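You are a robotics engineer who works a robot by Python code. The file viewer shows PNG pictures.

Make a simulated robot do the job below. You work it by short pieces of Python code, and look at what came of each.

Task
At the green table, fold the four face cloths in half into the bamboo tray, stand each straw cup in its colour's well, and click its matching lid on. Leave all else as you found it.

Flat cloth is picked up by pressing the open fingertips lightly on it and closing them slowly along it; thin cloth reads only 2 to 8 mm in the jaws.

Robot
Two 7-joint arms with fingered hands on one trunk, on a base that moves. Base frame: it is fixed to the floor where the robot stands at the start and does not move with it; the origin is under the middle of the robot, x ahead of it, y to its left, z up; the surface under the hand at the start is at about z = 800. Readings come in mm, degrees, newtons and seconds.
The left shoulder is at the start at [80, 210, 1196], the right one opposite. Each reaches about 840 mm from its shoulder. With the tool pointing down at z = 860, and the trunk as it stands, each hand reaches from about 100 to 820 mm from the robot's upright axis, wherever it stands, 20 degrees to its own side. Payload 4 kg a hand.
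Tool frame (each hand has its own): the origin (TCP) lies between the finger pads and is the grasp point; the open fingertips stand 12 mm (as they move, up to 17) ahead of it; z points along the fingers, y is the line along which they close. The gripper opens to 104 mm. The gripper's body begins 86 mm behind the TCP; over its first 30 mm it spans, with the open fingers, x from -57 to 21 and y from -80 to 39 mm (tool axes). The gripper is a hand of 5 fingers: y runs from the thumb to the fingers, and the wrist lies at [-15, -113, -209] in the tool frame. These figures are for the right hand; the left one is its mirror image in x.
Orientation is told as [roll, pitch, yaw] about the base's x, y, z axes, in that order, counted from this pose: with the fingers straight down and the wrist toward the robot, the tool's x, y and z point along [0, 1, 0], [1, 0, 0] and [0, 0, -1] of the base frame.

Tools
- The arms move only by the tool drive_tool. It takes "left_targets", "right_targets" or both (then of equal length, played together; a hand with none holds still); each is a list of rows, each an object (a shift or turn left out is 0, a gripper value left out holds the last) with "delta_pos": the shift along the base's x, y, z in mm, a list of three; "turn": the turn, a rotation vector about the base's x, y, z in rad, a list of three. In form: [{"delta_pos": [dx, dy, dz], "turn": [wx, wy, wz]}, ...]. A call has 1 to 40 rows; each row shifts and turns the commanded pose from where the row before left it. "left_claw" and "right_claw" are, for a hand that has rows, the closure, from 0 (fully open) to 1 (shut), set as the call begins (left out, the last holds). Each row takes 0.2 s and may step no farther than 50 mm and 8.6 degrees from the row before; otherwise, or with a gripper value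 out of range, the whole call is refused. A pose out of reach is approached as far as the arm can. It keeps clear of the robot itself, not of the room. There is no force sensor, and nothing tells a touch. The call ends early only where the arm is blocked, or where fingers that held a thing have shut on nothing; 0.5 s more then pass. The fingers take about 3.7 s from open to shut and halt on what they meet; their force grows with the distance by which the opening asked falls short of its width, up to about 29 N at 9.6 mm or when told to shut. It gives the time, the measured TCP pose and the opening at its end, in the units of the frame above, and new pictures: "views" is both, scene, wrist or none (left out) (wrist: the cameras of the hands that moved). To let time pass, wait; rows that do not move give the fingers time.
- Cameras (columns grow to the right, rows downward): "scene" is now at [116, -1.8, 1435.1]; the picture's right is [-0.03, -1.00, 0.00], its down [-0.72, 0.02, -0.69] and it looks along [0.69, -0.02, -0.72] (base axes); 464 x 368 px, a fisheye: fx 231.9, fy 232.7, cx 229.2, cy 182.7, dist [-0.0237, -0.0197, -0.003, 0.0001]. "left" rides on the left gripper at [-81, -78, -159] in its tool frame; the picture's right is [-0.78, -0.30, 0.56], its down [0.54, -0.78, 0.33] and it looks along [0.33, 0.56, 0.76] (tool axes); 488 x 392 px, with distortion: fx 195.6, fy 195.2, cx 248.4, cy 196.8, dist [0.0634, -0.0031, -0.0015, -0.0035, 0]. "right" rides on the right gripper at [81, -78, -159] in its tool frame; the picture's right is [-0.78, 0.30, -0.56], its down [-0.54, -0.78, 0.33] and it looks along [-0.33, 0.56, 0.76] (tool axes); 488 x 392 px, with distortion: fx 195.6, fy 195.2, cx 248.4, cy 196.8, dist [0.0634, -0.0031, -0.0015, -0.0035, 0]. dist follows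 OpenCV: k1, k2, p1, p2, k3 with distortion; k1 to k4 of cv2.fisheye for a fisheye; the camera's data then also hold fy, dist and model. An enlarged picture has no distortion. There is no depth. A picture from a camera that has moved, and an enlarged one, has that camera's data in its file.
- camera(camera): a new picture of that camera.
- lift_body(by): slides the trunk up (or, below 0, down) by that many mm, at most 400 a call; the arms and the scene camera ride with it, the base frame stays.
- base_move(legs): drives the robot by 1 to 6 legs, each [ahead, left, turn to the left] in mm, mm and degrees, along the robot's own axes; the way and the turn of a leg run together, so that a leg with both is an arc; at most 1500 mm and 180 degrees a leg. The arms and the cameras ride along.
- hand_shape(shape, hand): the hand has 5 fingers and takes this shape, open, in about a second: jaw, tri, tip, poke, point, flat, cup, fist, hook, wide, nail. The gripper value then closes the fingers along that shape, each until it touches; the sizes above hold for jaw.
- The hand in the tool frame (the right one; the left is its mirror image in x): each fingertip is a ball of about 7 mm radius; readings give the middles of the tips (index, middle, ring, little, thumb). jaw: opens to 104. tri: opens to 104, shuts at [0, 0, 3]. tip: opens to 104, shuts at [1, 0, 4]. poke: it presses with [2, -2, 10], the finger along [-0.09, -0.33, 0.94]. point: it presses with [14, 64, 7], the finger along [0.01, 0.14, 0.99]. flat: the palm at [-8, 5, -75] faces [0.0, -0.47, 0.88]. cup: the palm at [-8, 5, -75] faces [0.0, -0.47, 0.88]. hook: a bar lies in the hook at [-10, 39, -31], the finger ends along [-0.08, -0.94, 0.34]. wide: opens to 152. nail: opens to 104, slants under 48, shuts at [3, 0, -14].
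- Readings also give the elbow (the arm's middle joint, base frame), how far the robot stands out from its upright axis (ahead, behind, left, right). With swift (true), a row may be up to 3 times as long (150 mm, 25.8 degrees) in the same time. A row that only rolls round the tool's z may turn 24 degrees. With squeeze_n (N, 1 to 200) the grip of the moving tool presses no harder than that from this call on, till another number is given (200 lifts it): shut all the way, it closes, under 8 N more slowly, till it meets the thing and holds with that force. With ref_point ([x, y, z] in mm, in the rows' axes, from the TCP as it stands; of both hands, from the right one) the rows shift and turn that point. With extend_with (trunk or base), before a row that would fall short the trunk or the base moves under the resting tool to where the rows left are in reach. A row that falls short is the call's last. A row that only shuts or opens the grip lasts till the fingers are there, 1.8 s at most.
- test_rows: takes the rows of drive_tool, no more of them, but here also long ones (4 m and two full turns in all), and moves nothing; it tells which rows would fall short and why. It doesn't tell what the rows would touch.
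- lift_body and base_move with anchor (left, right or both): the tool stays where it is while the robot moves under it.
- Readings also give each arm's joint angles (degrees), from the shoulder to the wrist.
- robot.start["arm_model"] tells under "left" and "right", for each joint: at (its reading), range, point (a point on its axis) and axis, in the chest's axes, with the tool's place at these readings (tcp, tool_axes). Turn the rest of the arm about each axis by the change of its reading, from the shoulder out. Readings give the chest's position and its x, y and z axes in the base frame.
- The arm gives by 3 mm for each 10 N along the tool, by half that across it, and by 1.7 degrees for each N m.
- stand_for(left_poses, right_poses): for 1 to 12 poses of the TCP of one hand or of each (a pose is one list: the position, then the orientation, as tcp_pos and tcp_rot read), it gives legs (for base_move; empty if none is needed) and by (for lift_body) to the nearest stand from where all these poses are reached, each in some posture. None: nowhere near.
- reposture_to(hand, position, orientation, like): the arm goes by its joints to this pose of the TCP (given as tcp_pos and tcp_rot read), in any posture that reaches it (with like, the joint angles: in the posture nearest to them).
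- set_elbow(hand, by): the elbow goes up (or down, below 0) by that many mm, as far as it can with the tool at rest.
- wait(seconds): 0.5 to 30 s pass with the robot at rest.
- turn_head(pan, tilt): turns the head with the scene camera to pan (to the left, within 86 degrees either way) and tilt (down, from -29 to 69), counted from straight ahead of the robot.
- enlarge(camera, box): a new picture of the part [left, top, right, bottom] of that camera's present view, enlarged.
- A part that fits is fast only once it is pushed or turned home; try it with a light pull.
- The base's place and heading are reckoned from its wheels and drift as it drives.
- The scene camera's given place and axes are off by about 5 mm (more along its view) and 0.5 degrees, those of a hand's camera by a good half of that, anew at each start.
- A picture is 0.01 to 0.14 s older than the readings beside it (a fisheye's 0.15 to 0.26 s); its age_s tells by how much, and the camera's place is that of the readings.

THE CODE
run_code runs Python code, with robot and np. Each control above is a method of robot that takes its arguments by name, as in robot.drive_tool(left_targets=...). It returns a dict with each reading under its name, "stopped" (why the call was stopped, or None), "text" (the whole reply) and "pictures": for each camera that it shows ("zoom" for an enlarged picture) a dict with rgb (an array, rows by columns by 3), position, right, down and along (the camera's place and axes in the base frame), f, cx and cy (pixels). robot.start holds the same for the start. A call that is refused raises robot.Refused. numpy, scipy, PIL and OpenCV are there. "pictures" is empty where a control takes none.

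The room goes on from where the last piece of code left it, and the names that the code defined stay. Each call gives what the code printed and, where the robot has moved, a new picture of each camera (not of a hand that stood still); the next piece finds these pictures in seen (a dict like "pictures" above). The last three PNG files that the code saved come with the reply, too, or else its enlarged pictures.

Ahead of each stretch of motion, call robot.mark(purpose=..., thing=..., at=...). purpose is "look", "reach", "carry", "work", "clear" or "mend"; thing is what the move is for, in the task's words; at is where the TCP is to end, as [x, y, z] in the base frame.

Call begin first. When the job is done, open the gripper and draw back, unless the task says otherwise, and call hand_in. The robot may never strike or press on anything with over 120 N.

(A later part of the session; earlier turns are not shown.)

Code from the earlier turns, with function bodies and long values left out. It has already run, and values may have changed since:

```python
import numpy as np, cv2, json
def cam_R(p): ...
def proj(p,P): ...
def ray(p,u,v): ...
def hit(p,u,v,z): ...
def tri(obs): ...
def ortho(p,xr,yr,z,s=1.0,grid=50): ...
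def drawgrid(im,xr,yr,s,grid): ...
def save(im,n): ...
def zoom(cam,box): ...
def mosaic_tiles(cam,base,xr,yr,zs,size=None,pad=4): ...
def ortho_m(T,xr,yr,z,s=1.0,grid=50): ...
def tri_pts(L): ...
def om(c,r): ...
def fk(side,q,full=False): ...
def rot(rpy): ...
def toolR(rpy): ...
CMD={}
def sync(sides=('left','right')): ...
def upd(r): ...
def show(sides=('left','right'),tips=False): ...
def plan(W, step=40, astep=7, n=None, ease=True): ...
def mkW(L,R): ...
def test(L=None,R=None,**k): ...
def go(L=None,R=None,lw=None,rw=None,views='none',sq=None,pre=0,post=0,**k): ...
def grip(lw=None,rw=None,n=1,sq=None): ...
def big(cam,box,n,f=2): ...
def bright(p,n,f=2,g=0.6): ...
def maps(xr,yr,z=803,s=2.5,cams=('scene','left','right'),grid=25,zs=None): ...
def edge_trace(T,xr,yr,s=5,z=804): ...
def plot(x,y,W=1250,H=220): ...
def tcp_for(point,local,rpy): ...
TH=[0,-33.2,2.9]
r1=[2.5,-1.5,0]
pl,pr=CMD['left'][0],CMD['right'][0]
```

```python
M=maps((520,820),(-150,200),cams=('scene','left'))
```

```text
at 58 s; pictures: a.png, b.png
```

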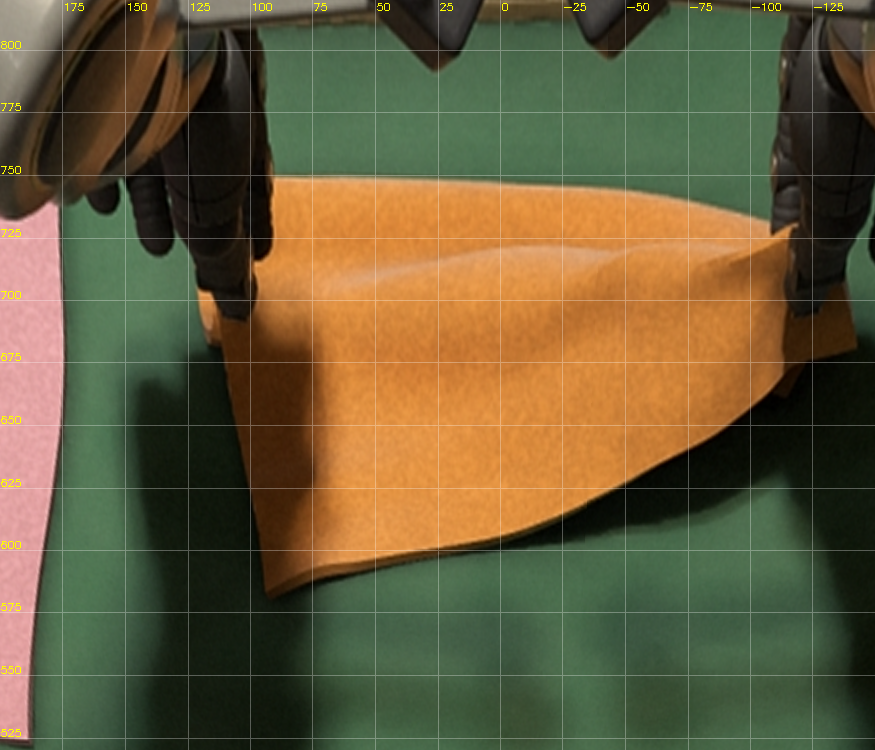

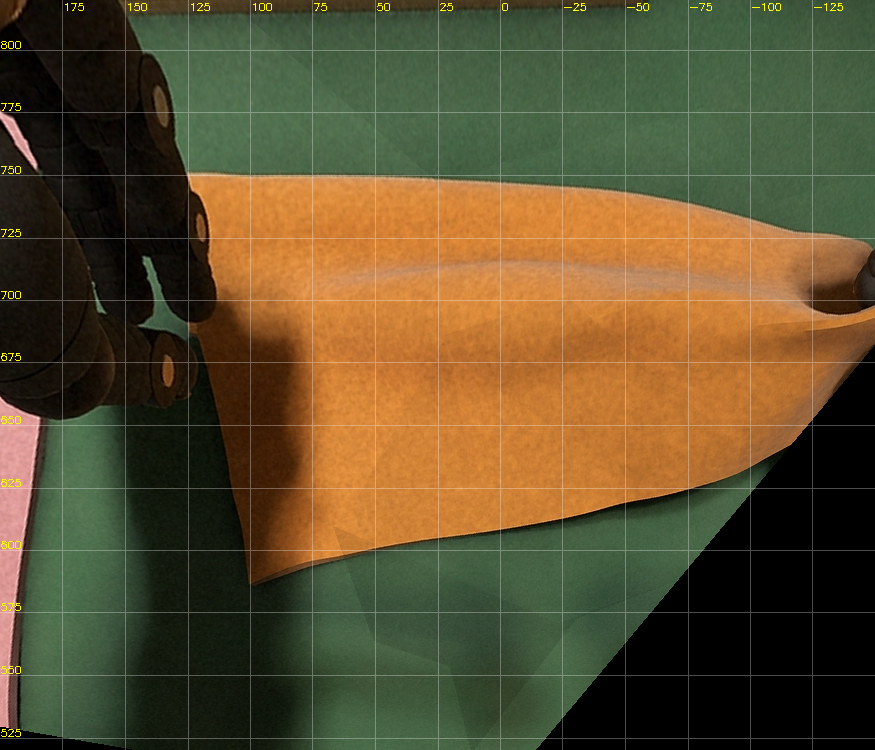

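```python
robot.mark(purpose='mend',thing='orange face cloth',at=[632,86,813])
r=go(L=[([633,90,845],[-2.5,-1.5,2]),([632,86,812.7],[-2.5,-1.2,4])],lw=48,step=10,post=1)
show(['left'],tips=True)
r=grip(lw=18)
show(['left'],tips=True)
bright(zoom('left',[210,180,310,280]),'b',g=0.6)
```

```text
t 60.5 stopped None base [0.5, 0.3, -0.1] out [700.0, 270.0, 390.0, 280.0] chest [3.7, 0.3, 1195.5]
left [631.0, 85.3, 814.7] [-2.5, -1.3, 3.8] w 47.4 err [-1.  -0.7  2. ] elbow [293.0, 311.0, 1009.0] q [20.6, 52.7, -72.0, 68.1, 21.1, -62.5, 52.9]
   tips [[-6.0, 31.4, 3.9], [11.1, 30.7, 3.9], [28.2, 31.2, -0.6], [41.8, 34.3, -12.4], [0.8, -31.9, 2.8]]
t 61.6 stopped None base [0.5, 0.3, -0.1] out [700.0, 270.0, 390.0, 280.0] chest [3.8, 0.1, 1195.4]
left [630.8, 84.6, 814.0] [-2.5, -1.3, 3.8] w 17.4 err [-1.2 -1.4  1.3] elbow [293.0, 310.0, 1008.0] q [20.6, 52.6, -72.1, 68.1, 21.1, -62.4, 52.9]
   tips [[-5.9, 12.7, 2.7], [10.7, 12.6, 2.5], [28.0, 12.5, 0.8], [42.9, 14.4, -12.4], [-1.5, -2.4, -0.3]]
at 62 s; pictures: scene, left, b.png
```

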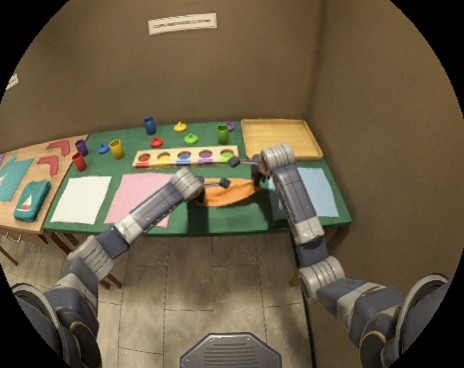

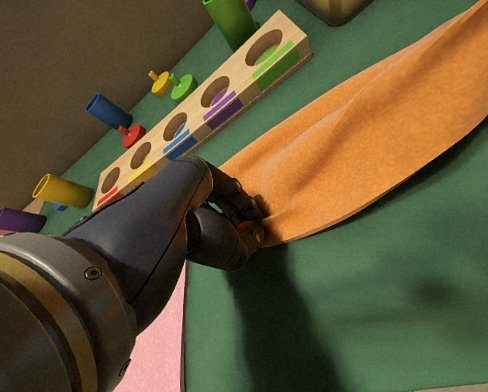

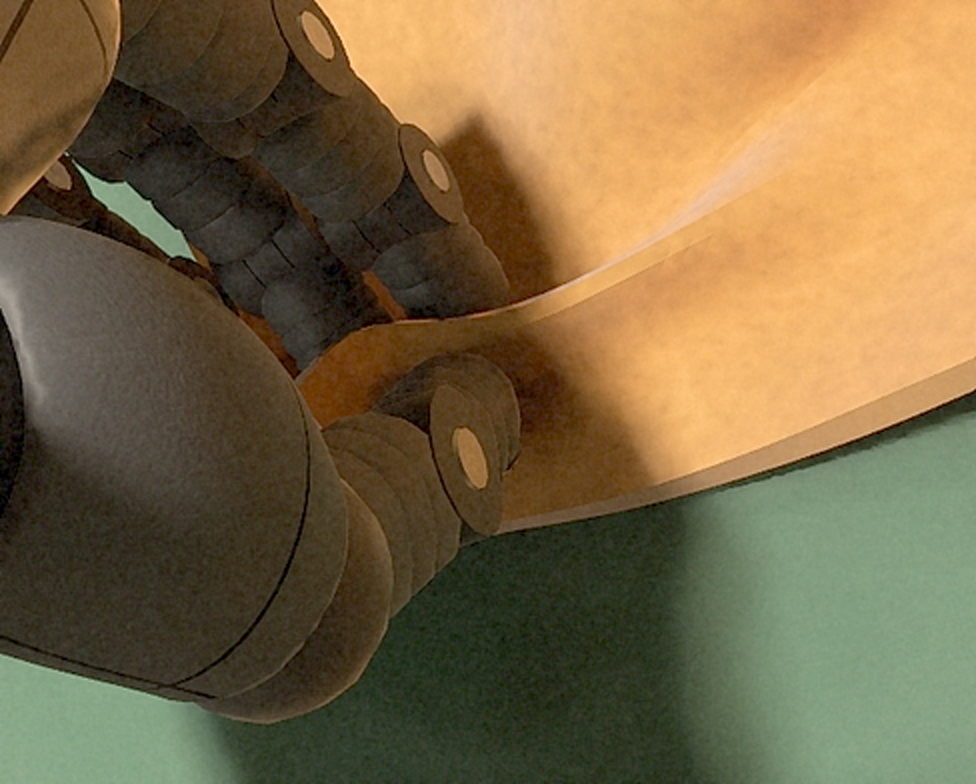

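```python
robot.mark(purpose='work',thing='orange face cloth',at=[645,102,885])
pl=CMD['left'][0]
r=go(L=[(pl+[1,0,2.0],None)],lw=4,post=4)
show(['left'],tips=True)
bright(zoom('left',[210,180,310,280]),'a',g=0.6)
r=go(L=[([640,100,850],[-2.5,-2,0]),([648,103,885],[-2.5,-3,0])],step=18)
show(['left'],tips=True)
bright(zoom('left',[170,140,350,320]),'b',g=0.6);bright(zoom('scene',[178,150,268,220]),'c',g=0.8)
```

```text
t 64.1 stopped None base [0.5, 0.3, -0.1] out [700.0, 270.0, 390.0, 280.0] chest [3.6, 0.1, 1195.5]
left [631.8, 85.3, 816.0] [-2.5, -1.3, 3.8] w 3.9 err [-1.2 -0.7  1.3] elbow [294.0, 310.0, 1009.0] q [20.5, 52.8, -71.9, 68.0, 21.3, -62.5, 52.7]
   tips [[-5.7, 9.4, 4.5], [10.4, 9.5, 4.2], [28.9, 4.0, 0.8], [41.7, 5.2, -11.9], [-1.0, -6.4, 2.2]]
t 65.8 stopped None base [0.5, 0.3, -0.1] out [700.0, 270.0, 410.0, 280.0] chest [3.9, 0.2, 1195.8]
left [646.3, 101.8, 886.0] [-2.6, -3.0, 0.2] w 2.7 err [-1.7 -1.2  1. ] elbow [304.0, 329.0, 1035.0] q [23.8, 59.0, -68.9, 72.9, 28.5, -66.5, 45.0]
   tips [[-5.0, 7.5, 3.9], [11.4, 9.7, 3.4], [27.9, 3.6, 0.9], [42.0, 3.6, -11.6], [-0.2, -9.7, 3.2]]
at 66 s; pictures: scene, left, a.png, b.png, c.png
```

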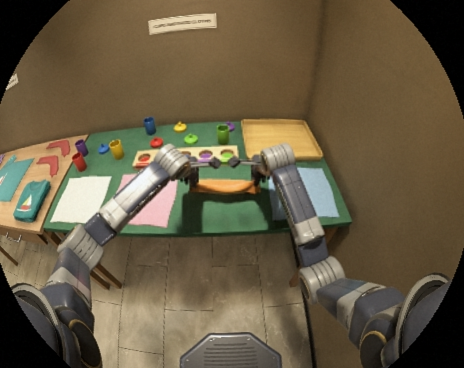

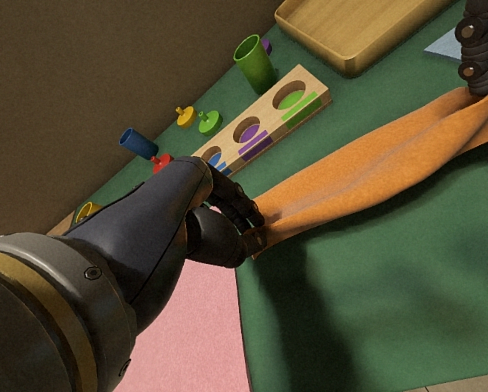

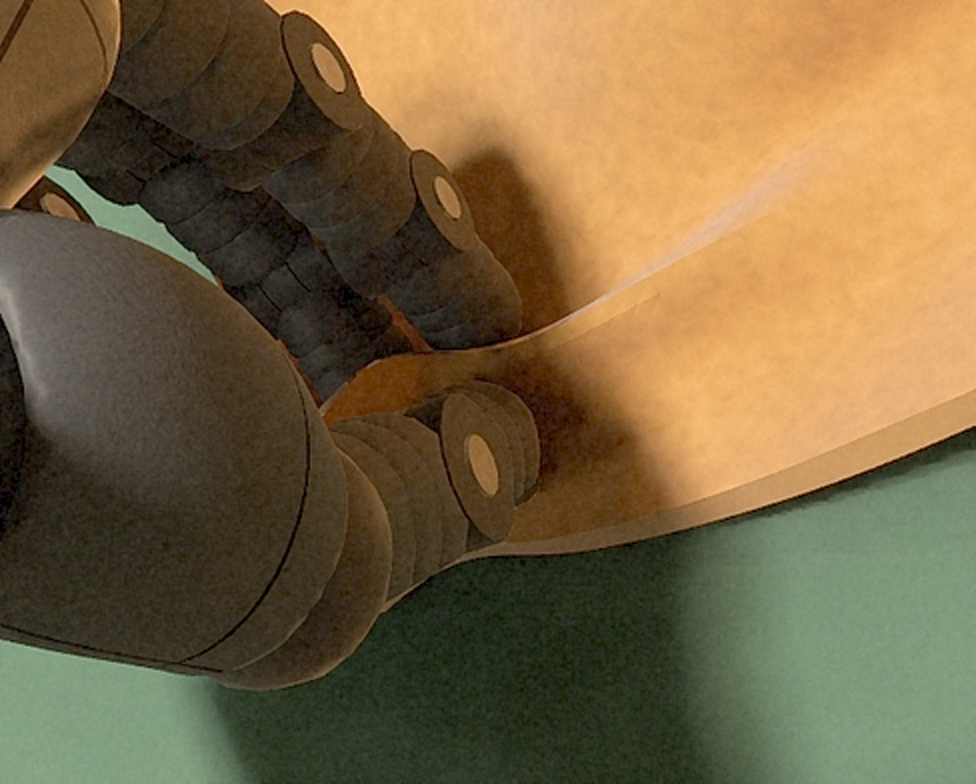

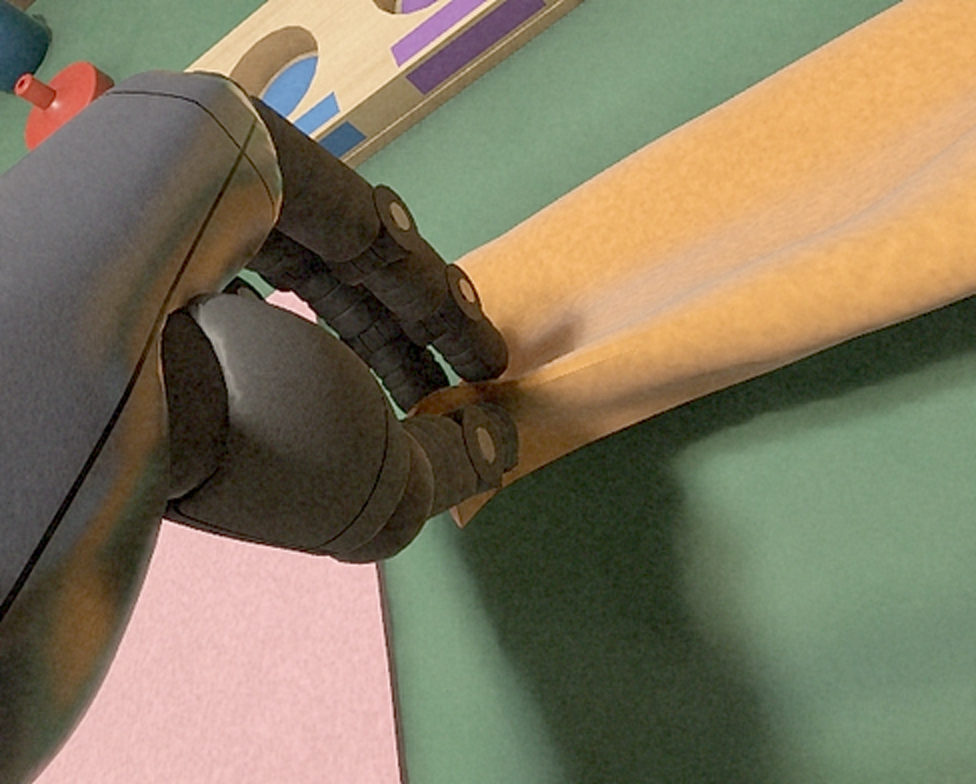

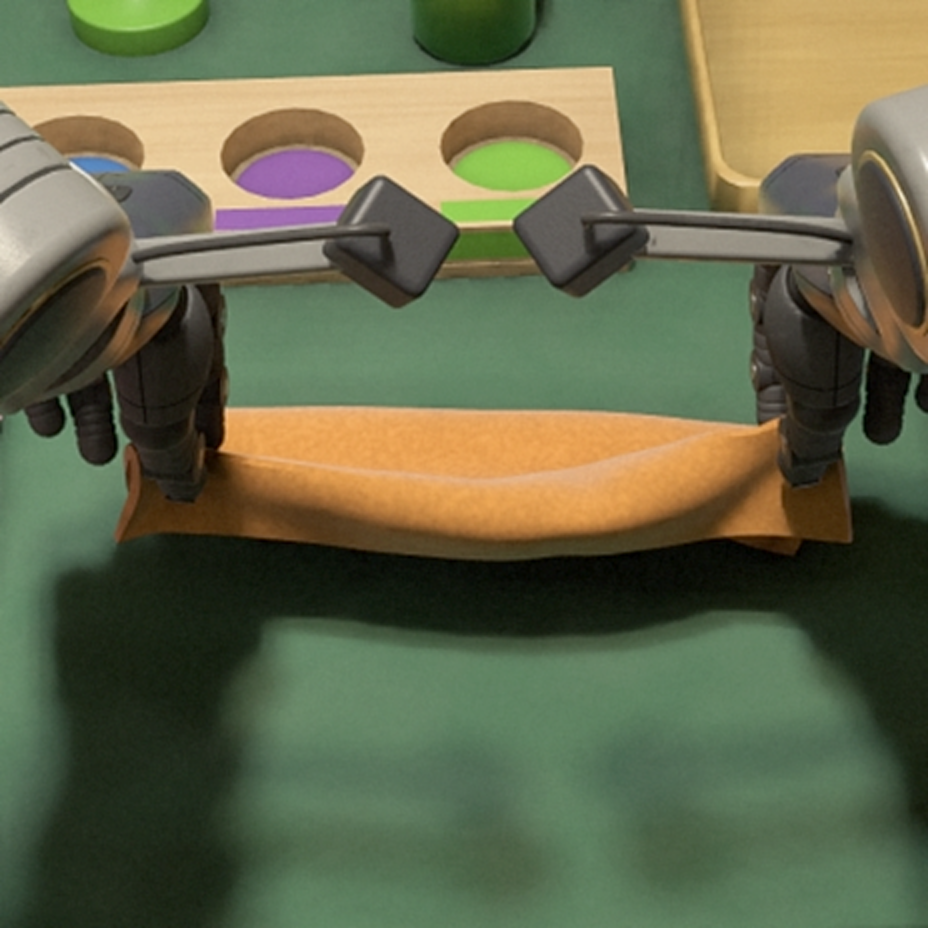

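```python
robot.mark(purpose='carry',thing='orange face cloth',at=[650,-232,1065])
Lw=[([665,103,960],[-2.5,-9,0]),([660,92,1040],[-2.5,-18,0]),([650,-28,1065],[-2.5,-20,0])]
Rw=[([665,-100,960],[2.5,-9,0]),([660,-111,1040],[2.5,-18,0]),([650,-231,1065],[2.5,-20,0])]
test(L=Lw,R=Rw,step=28)
r=go(L=Lw,R=Rw,step=28)
show(tips=True)
bright(zoom('scene',[190,80,340,230]),'c',g=0.8)
```

```text
every row is in reach
t 69.3 stopped None base [0.5, 0.3, -0.1] out [690.0, 270.0, 320.0, 310.0] chest [4.0, -0.2, 1196.2]
left [648.5, -29.1, 1065.4] [-2.5, -19.9, 0.2] w 2.7 err [-1.5 -1.1  0.4] elbow [365.0, 254.0, 1111.0] q [5.1, 75.1, -64.1, 77.3, 19.3, -80.3, 60.1]
   tips [[-5.0, 7.5, 3.9], [11.4, 9.7, 3.4], [27.9, 3.6, 0.9], [42.0, 3.6, -11.6], [-0.2, -9.7, 3.2]]
right [649.2, -232.2, 1065.3] [2.5, -19.9, -0.1] w 3.6 err [-0.8 -1.2  0.3] elbow [287.0, -263.0, 984.0] q [13.6, 49.0, -9.7, 91.2, 12.0, -82.1, 2.1]
   tips [[6.1, 8.7, 3.3], [-10.8, 9.2, 4.9], [-28.4, 2.7, -0.2], [-43.0, 4.4, -12.9], [0.1, -11.4, 2.8]]
at 70 s; pictures: scene, right, left, c.png
```

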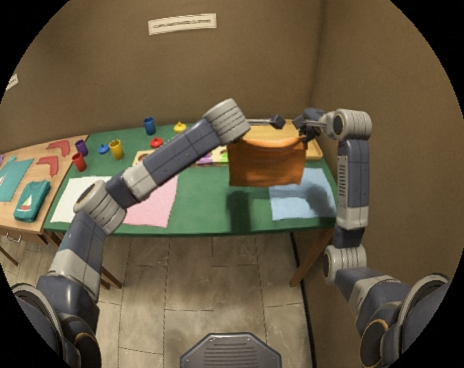

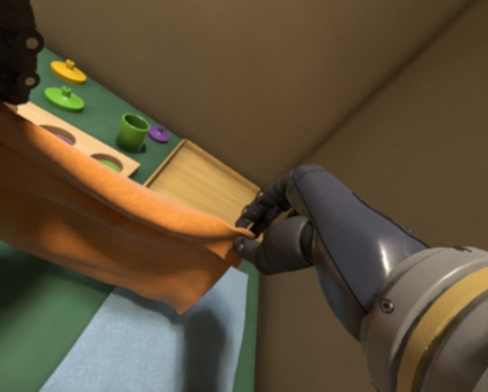

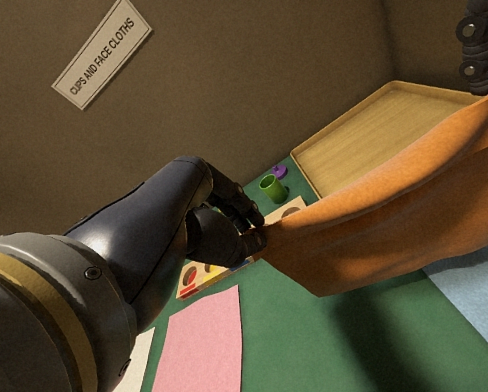

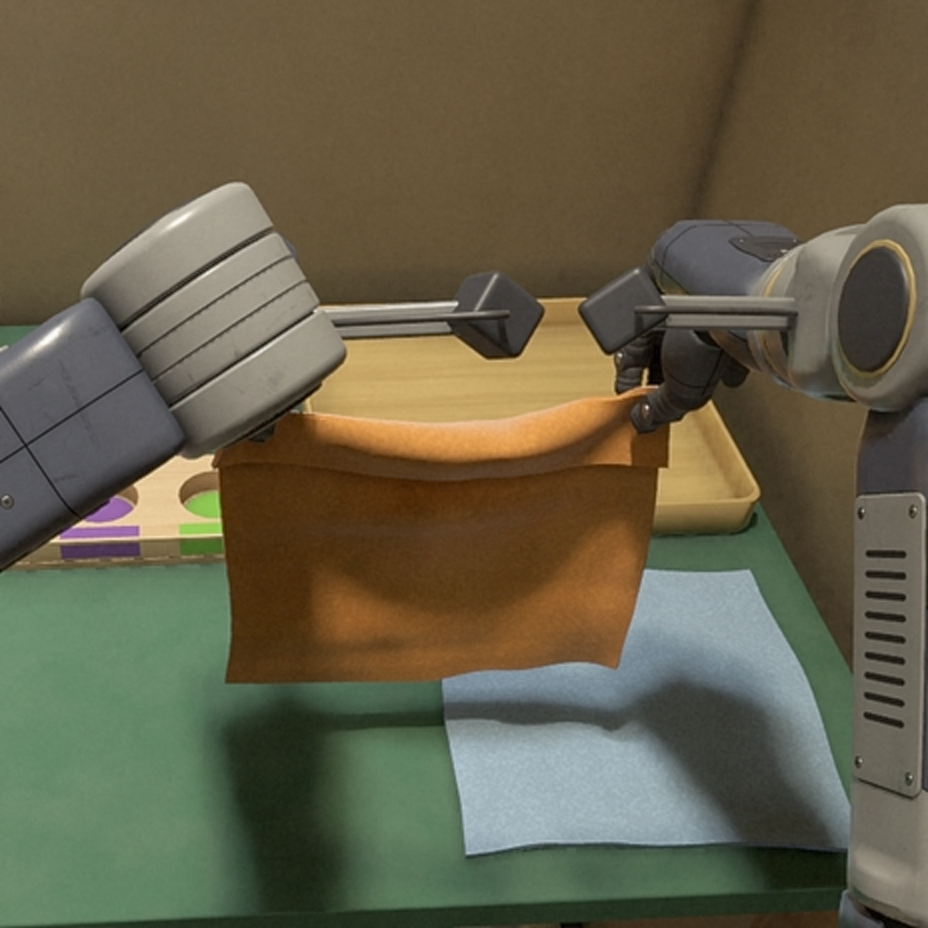

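```python
pc=zoom('scene',[190,80,340,230]);S=dict(seen)
print('BL',tri([(pc,113,341.5),(S['left'],319,297)]),'BR',tri([(pc,308.5,334),(S['right'],181,315)]))
robot.mark(purpose='carry',thing='orange face cloth',at=[985,-361,1065])
r=upd(robot.base_move(legs=[[335,-130,0]]));sync();show()
M=maps((780,1200),(-480,20),z=806,s=2,cams=('scene',),grid=50)
```

```text
BL (array([663.8, -15.1, 837.4]), [7.5, 7.5]) BR (array([ 637.8, -263.5,  864.5]), [3.9, 3.9])
t 74.5 stopped None base [339.7, -125.9, 0.1] out [680.0, 270.0, 320.0, 310.0] chest [338.1, -127.9, 1196.2]
left [982.3, -157.2, 1066.8] [-2.5, -20.1, 0.1] w 2.7 err [0. 0. 0.] elbow [701.0, 126.0, 1111.0] q [5.2, 75.1, -64.1, 77.5, 19.3, -80.4, 60.1]
right [982.6, -360.3, 1066.9] [2.4, -20.0, -0.2] w 3.6 err [0. 0. 0.] elbow [622.0, -392.0, 984.0] q [13.6, 48.9, -9.7, 91.4, 11.9, -82.2, 2.2]
at 78 s; pictures: scene, right, left, a.png
```

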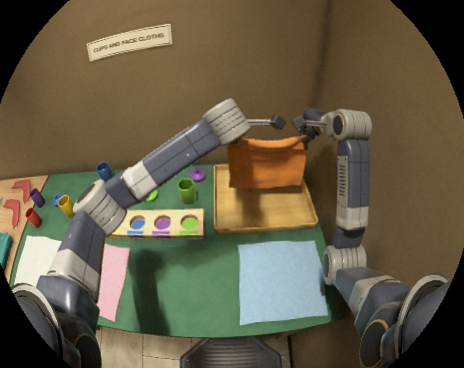

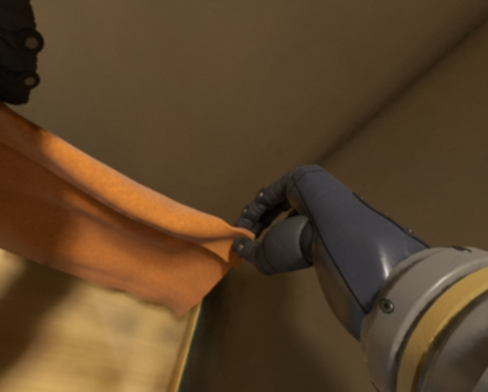

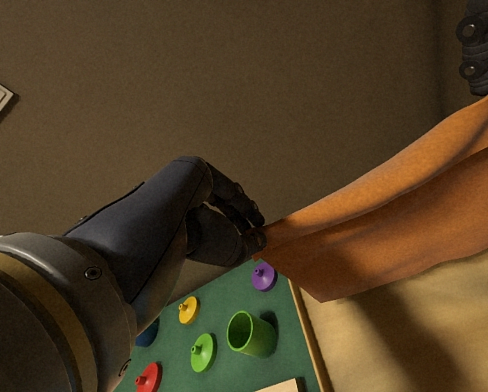

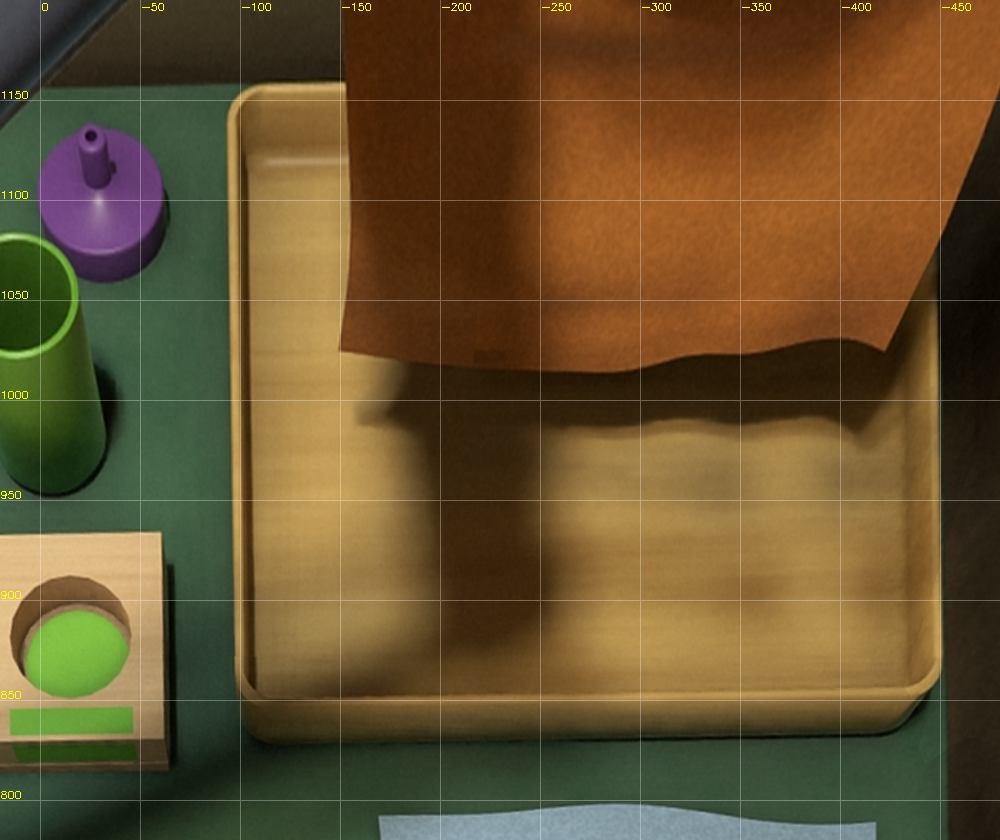

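```python
def both(pts,yc,half=101.5,roll=2.5):
    return dict(L=[([x,yc+half,z],[-roll,p,0]) for x,z,p in pts],R=[([x,yc-half,z],[roll,p,0]) for x,z,p in pts])
robot.mark(purpose='work',thing='orange face cloth',at=[1088,-355,925])
W=both([(985,1036,-20),(997,1012,-20),(1040,972,-21),(1088,925,-22)],-253)
test(**W,step=22)
r=go(**W,step=22);show()
M=maps((780,1200),(-480,20),z=809,s=2,cams=('scene','left','right'),grid=50)
```

```text
every row is in reach
t 81.8 stopped None base [340.1, -126.0, 0.1] out [790.0, 270.0, 290.0, 300.0] chest [340.9, -128.8, 1195.3]
left [1090.6, -151.9, 923.6] [-2.5, -21.8, 0.1] w 2.7 err [ 2.6 -0.4 -1.4] elbow [693.0, 86.0, 1076.0] q [-2.8, 68.0, -67.5, 43.2, 10.9, -47.7, 62.9]
right [1090.4, -355.1, 923.2] [2.5, -21.9, 0.0] w 3.6 err [ 2.4 -0.6 -1.8] elbow [620.0, -378.0, 978.0] q [10.0, 47.3, -10.5, 58.8, 11.6, -46.4, -1.4]
at 82 s; pictures: scene, right, left, a.png, b.png, c.png
```

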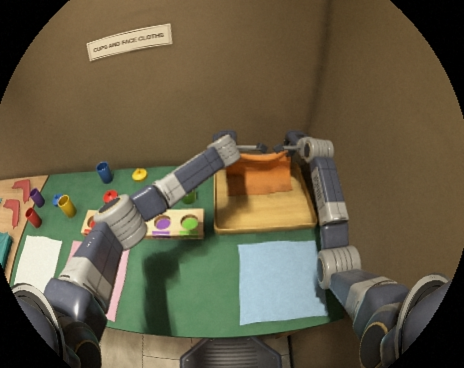

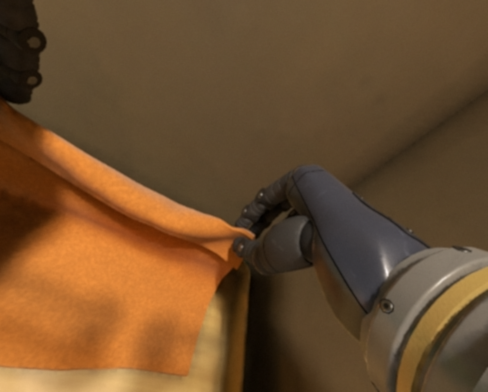

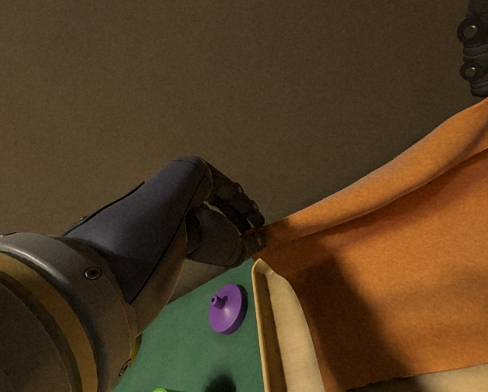

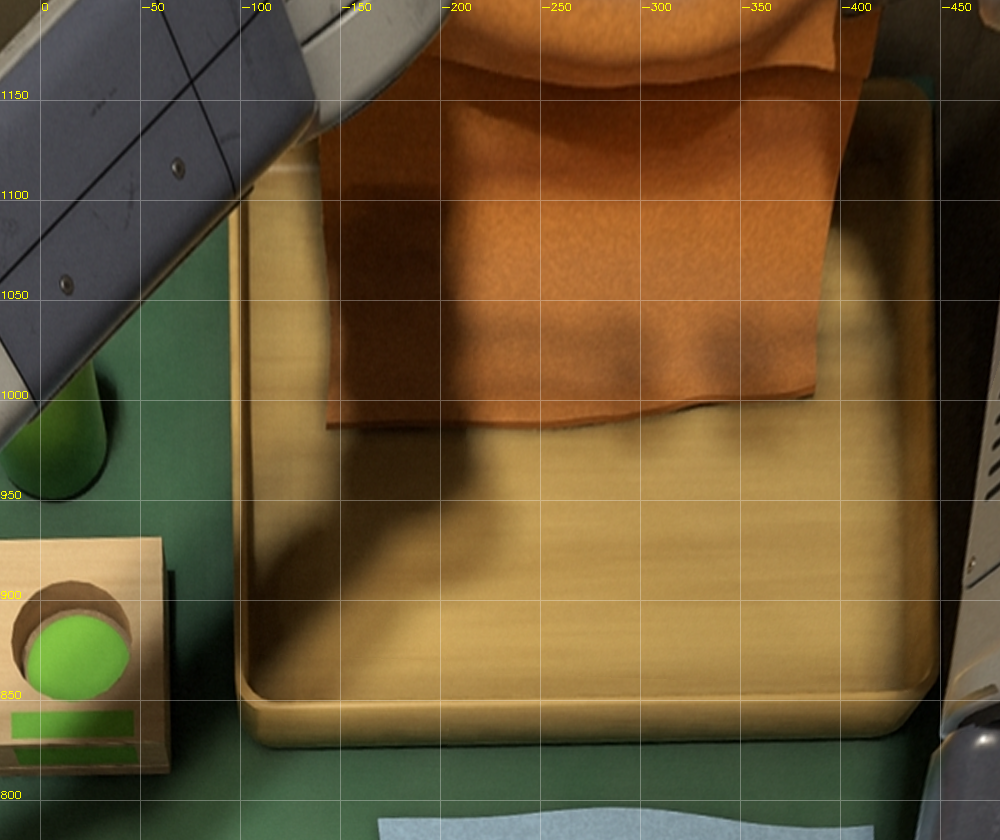

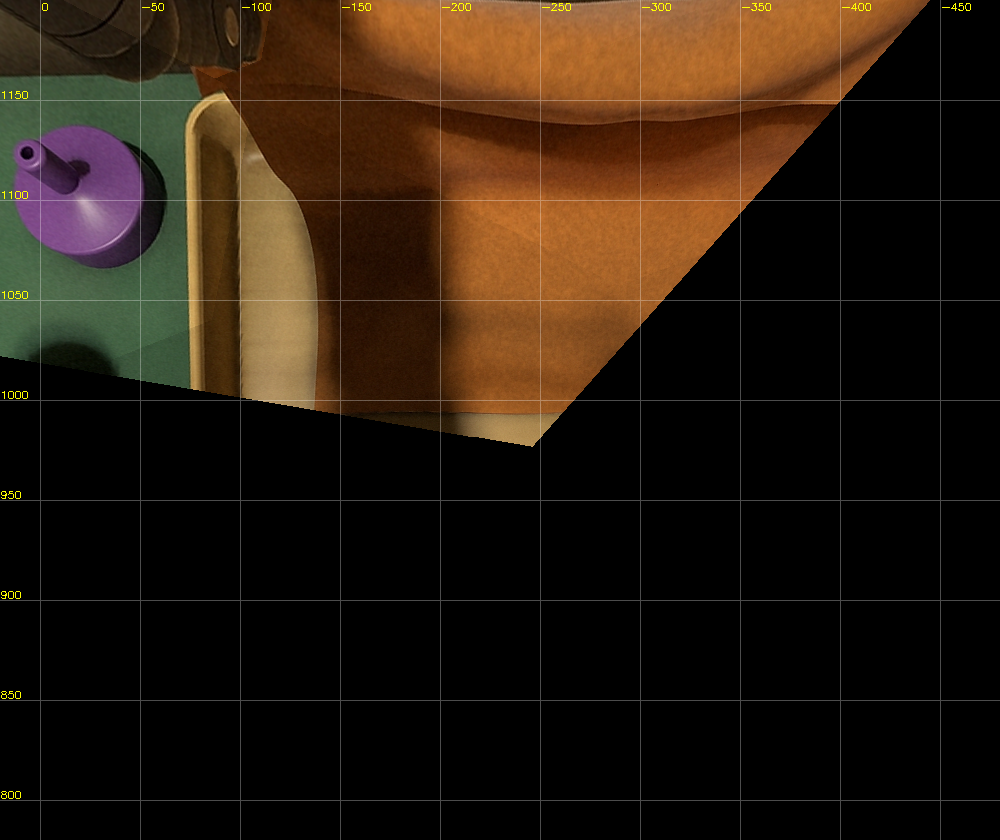

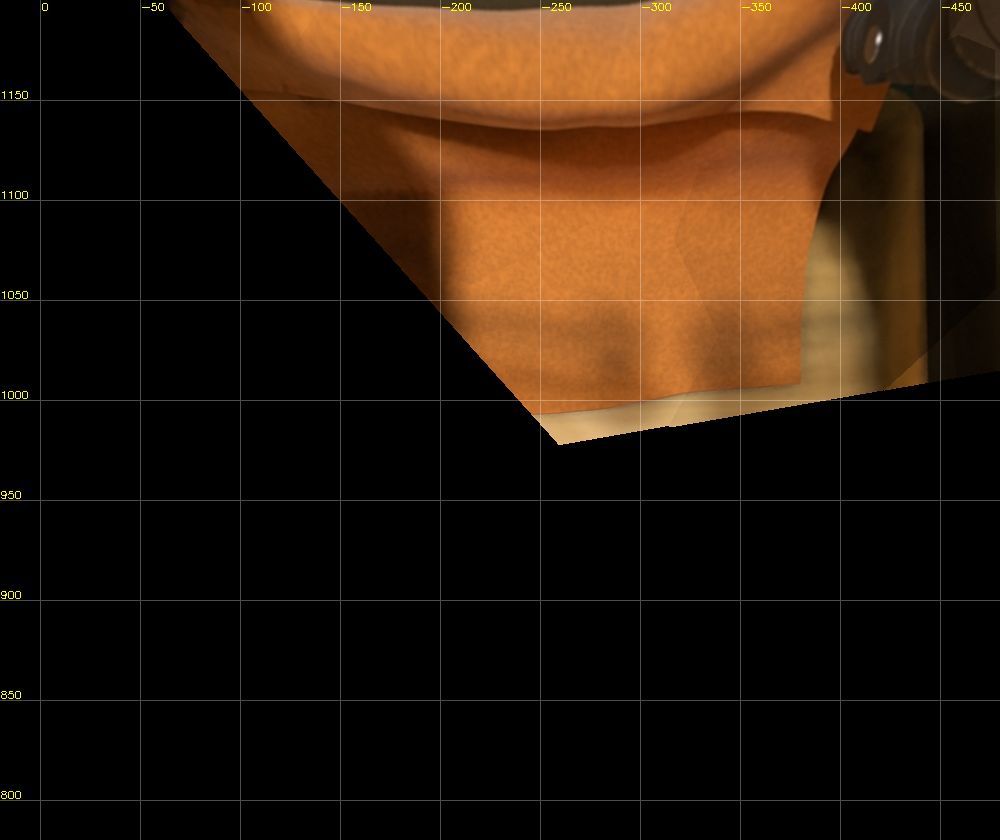

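```python
robot.mark(purpose='work',thing='orange face cloth',at=[1020,-355,850])
pts=[(1074,897,-16),(1044,868,-6),(1014,850,4)]
W=dict(L=[([x,-152,z],[-2.5,p,0]) for x,z,p in pts],R=[([x+9,-355,z],[2.5,p,0]) for x,z,p in pts])
test(**W,step=18,astep=5)
r=go(**W,step=18,astep=5);show()
M=maps((900,1200),(-480,-60),z=812,s=2.5,cams=('scene','left','right'),grid=25)
```

```text
every row is in reach
t 84.7 stopped None base [340.1, -126.0, 0.1] out [740.0, 270.0, 280.0, 300.0] chest [340.9, -128.8, 1197.0]
left [1016.1, -152.8, 849.4] [-2.4, 4.3, -0.1] w 2.4 err [ 2.1 -0.8 -0.6] elbow [689.0, 71.0, 1071.0] q [-5.9, 66.9, -61.9, 37.3, 33.5, -60.7, 45.1]
right [1024.5, -355.0, 848.6] [2.3, 4.3, -0.1] w 3.6 err [ 1.5  0.  -1.4] elbow [632.0, -378.0, 991.0] q [9.4, 50.6, -11.3, 50.9, 11.1, -67.9, 0.2]
at 85 s; pictures: scene, right, left, a.png, b.png, c.png
```

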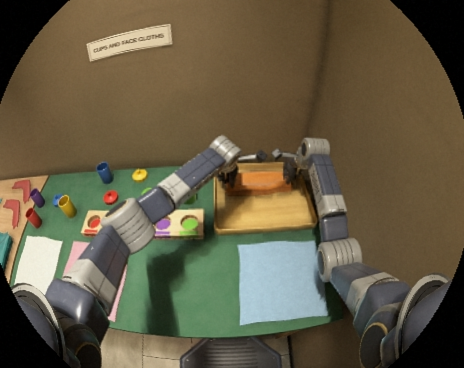

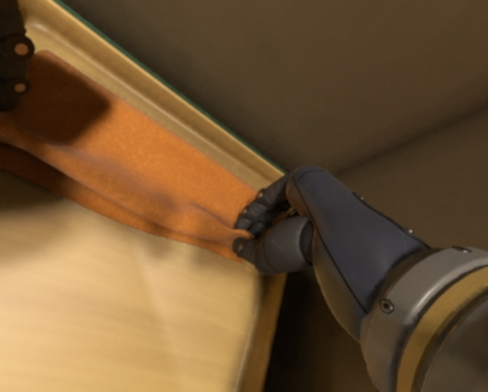

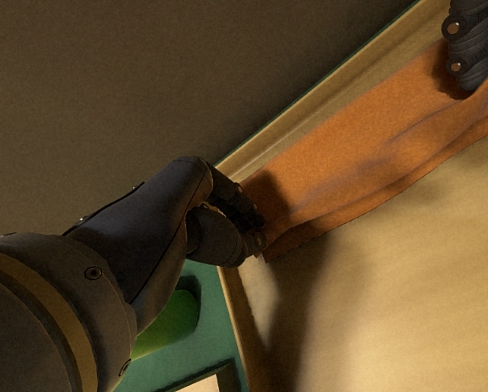

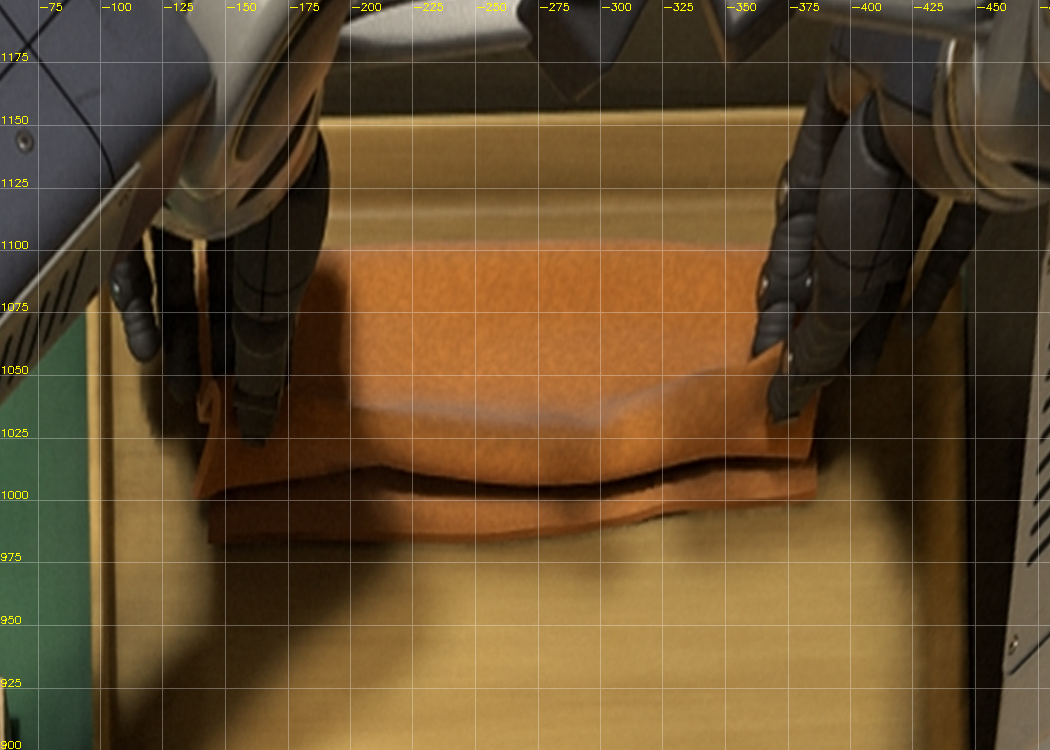

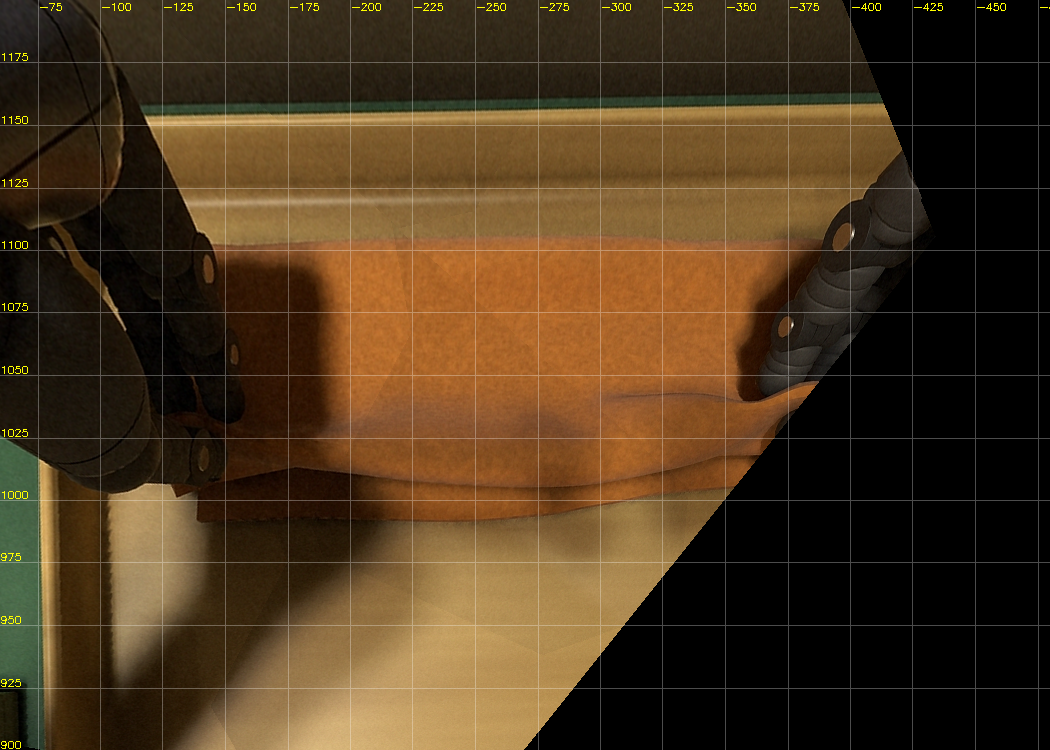

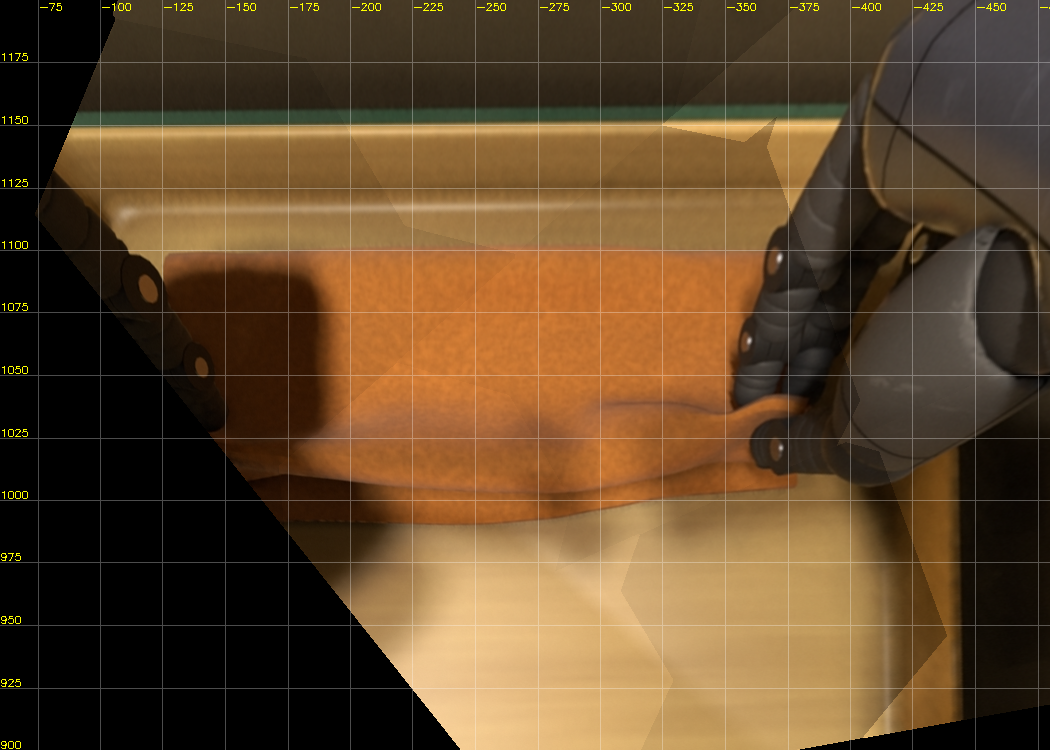

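```python
robot.mark(purpose='work',thing='orange face cloth',at=[1030,-355,829])
r=go(L=[([1014,-152,839],None),([1023,-152,829],None)],R=[([1022,-355,839],None),([1031,-355,829],None)],step=8);show()
robot.mark(purpose='clear',thing='orange face cloth',at=[1030,-355,829])
r=grip(48,48,n=1);show(tips=True)
M=maps((900,1200),(-480,-60),z=812,s=2.5,cams=('scene','left','right'),grid=25)
```

```text
t 86.0 stopped None base [340.1, -126.0, 0.1] out [750.0, 270.0, 280.0, 300.0] chest [340.7, -128.7, 1197.0]
left [1025.2, -152.5, 828.3] [-2.4, 4.3, -0.2] w 2.4 err [ 2.2 -0.5 -0.7] elbow [688.0, 57.0, 1070.0] q [-8.8, 66.8, -61.0, 30.1, 34.1, -55.9, 43.0]
right [1032.7, -354.4, 827.9] [2.3, 4.3, -0.1] w 3.6 err [ 1.7  0.6 -1.1] elbow [635.0, -376.0, 995.0] q [8.7, 51.4, -11.1, 45.3, 11.3, -63.3, -0.4]
t 87.2 stopped None base [340.1, -126.0, 0.1] out [760.0, 270.0, 280.0, 300.0] chest [340.7, -128.8, 1197.0]
left [1024.9, -152.4, 827.8] [-2.4, 4.3, -0.1] w 46.2 err [ 1.9 -0.4 -1.2] elbow [688.0, 58.0, 1070.0] q [-8.7, 66.7, -61.0, 30.2, 34.0, -55.9, 43.1]
   tips [[-6.3, 29.8, 3.9], [10.9, 30.7, 4.7], [26.8, 30.4, -0.1], [42.5, 34.5, -11.5], [-0.2, -31.5, 2.9]]
right [1032.6, -354.7, 827.7] [2.3, 4.3, -0.1] w 46.8 err [ 1.6  0.3 -1.3] elbow [635.0, -376.0, 994.0] q [8.7, 51.4, -11.2, 45.4, 11.2, -63.3, -0.3]
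   tips [[6.6, 30.9, 4.0], [-11.2, 30.4, 3.9], [-27.0, 31.6, 0.2], [-43.9, 34.3, -12.0], [0.6, -32.3, 3.2]]
at 87 s; pictures: scene, right, left, a.png, b.png, c.png
```

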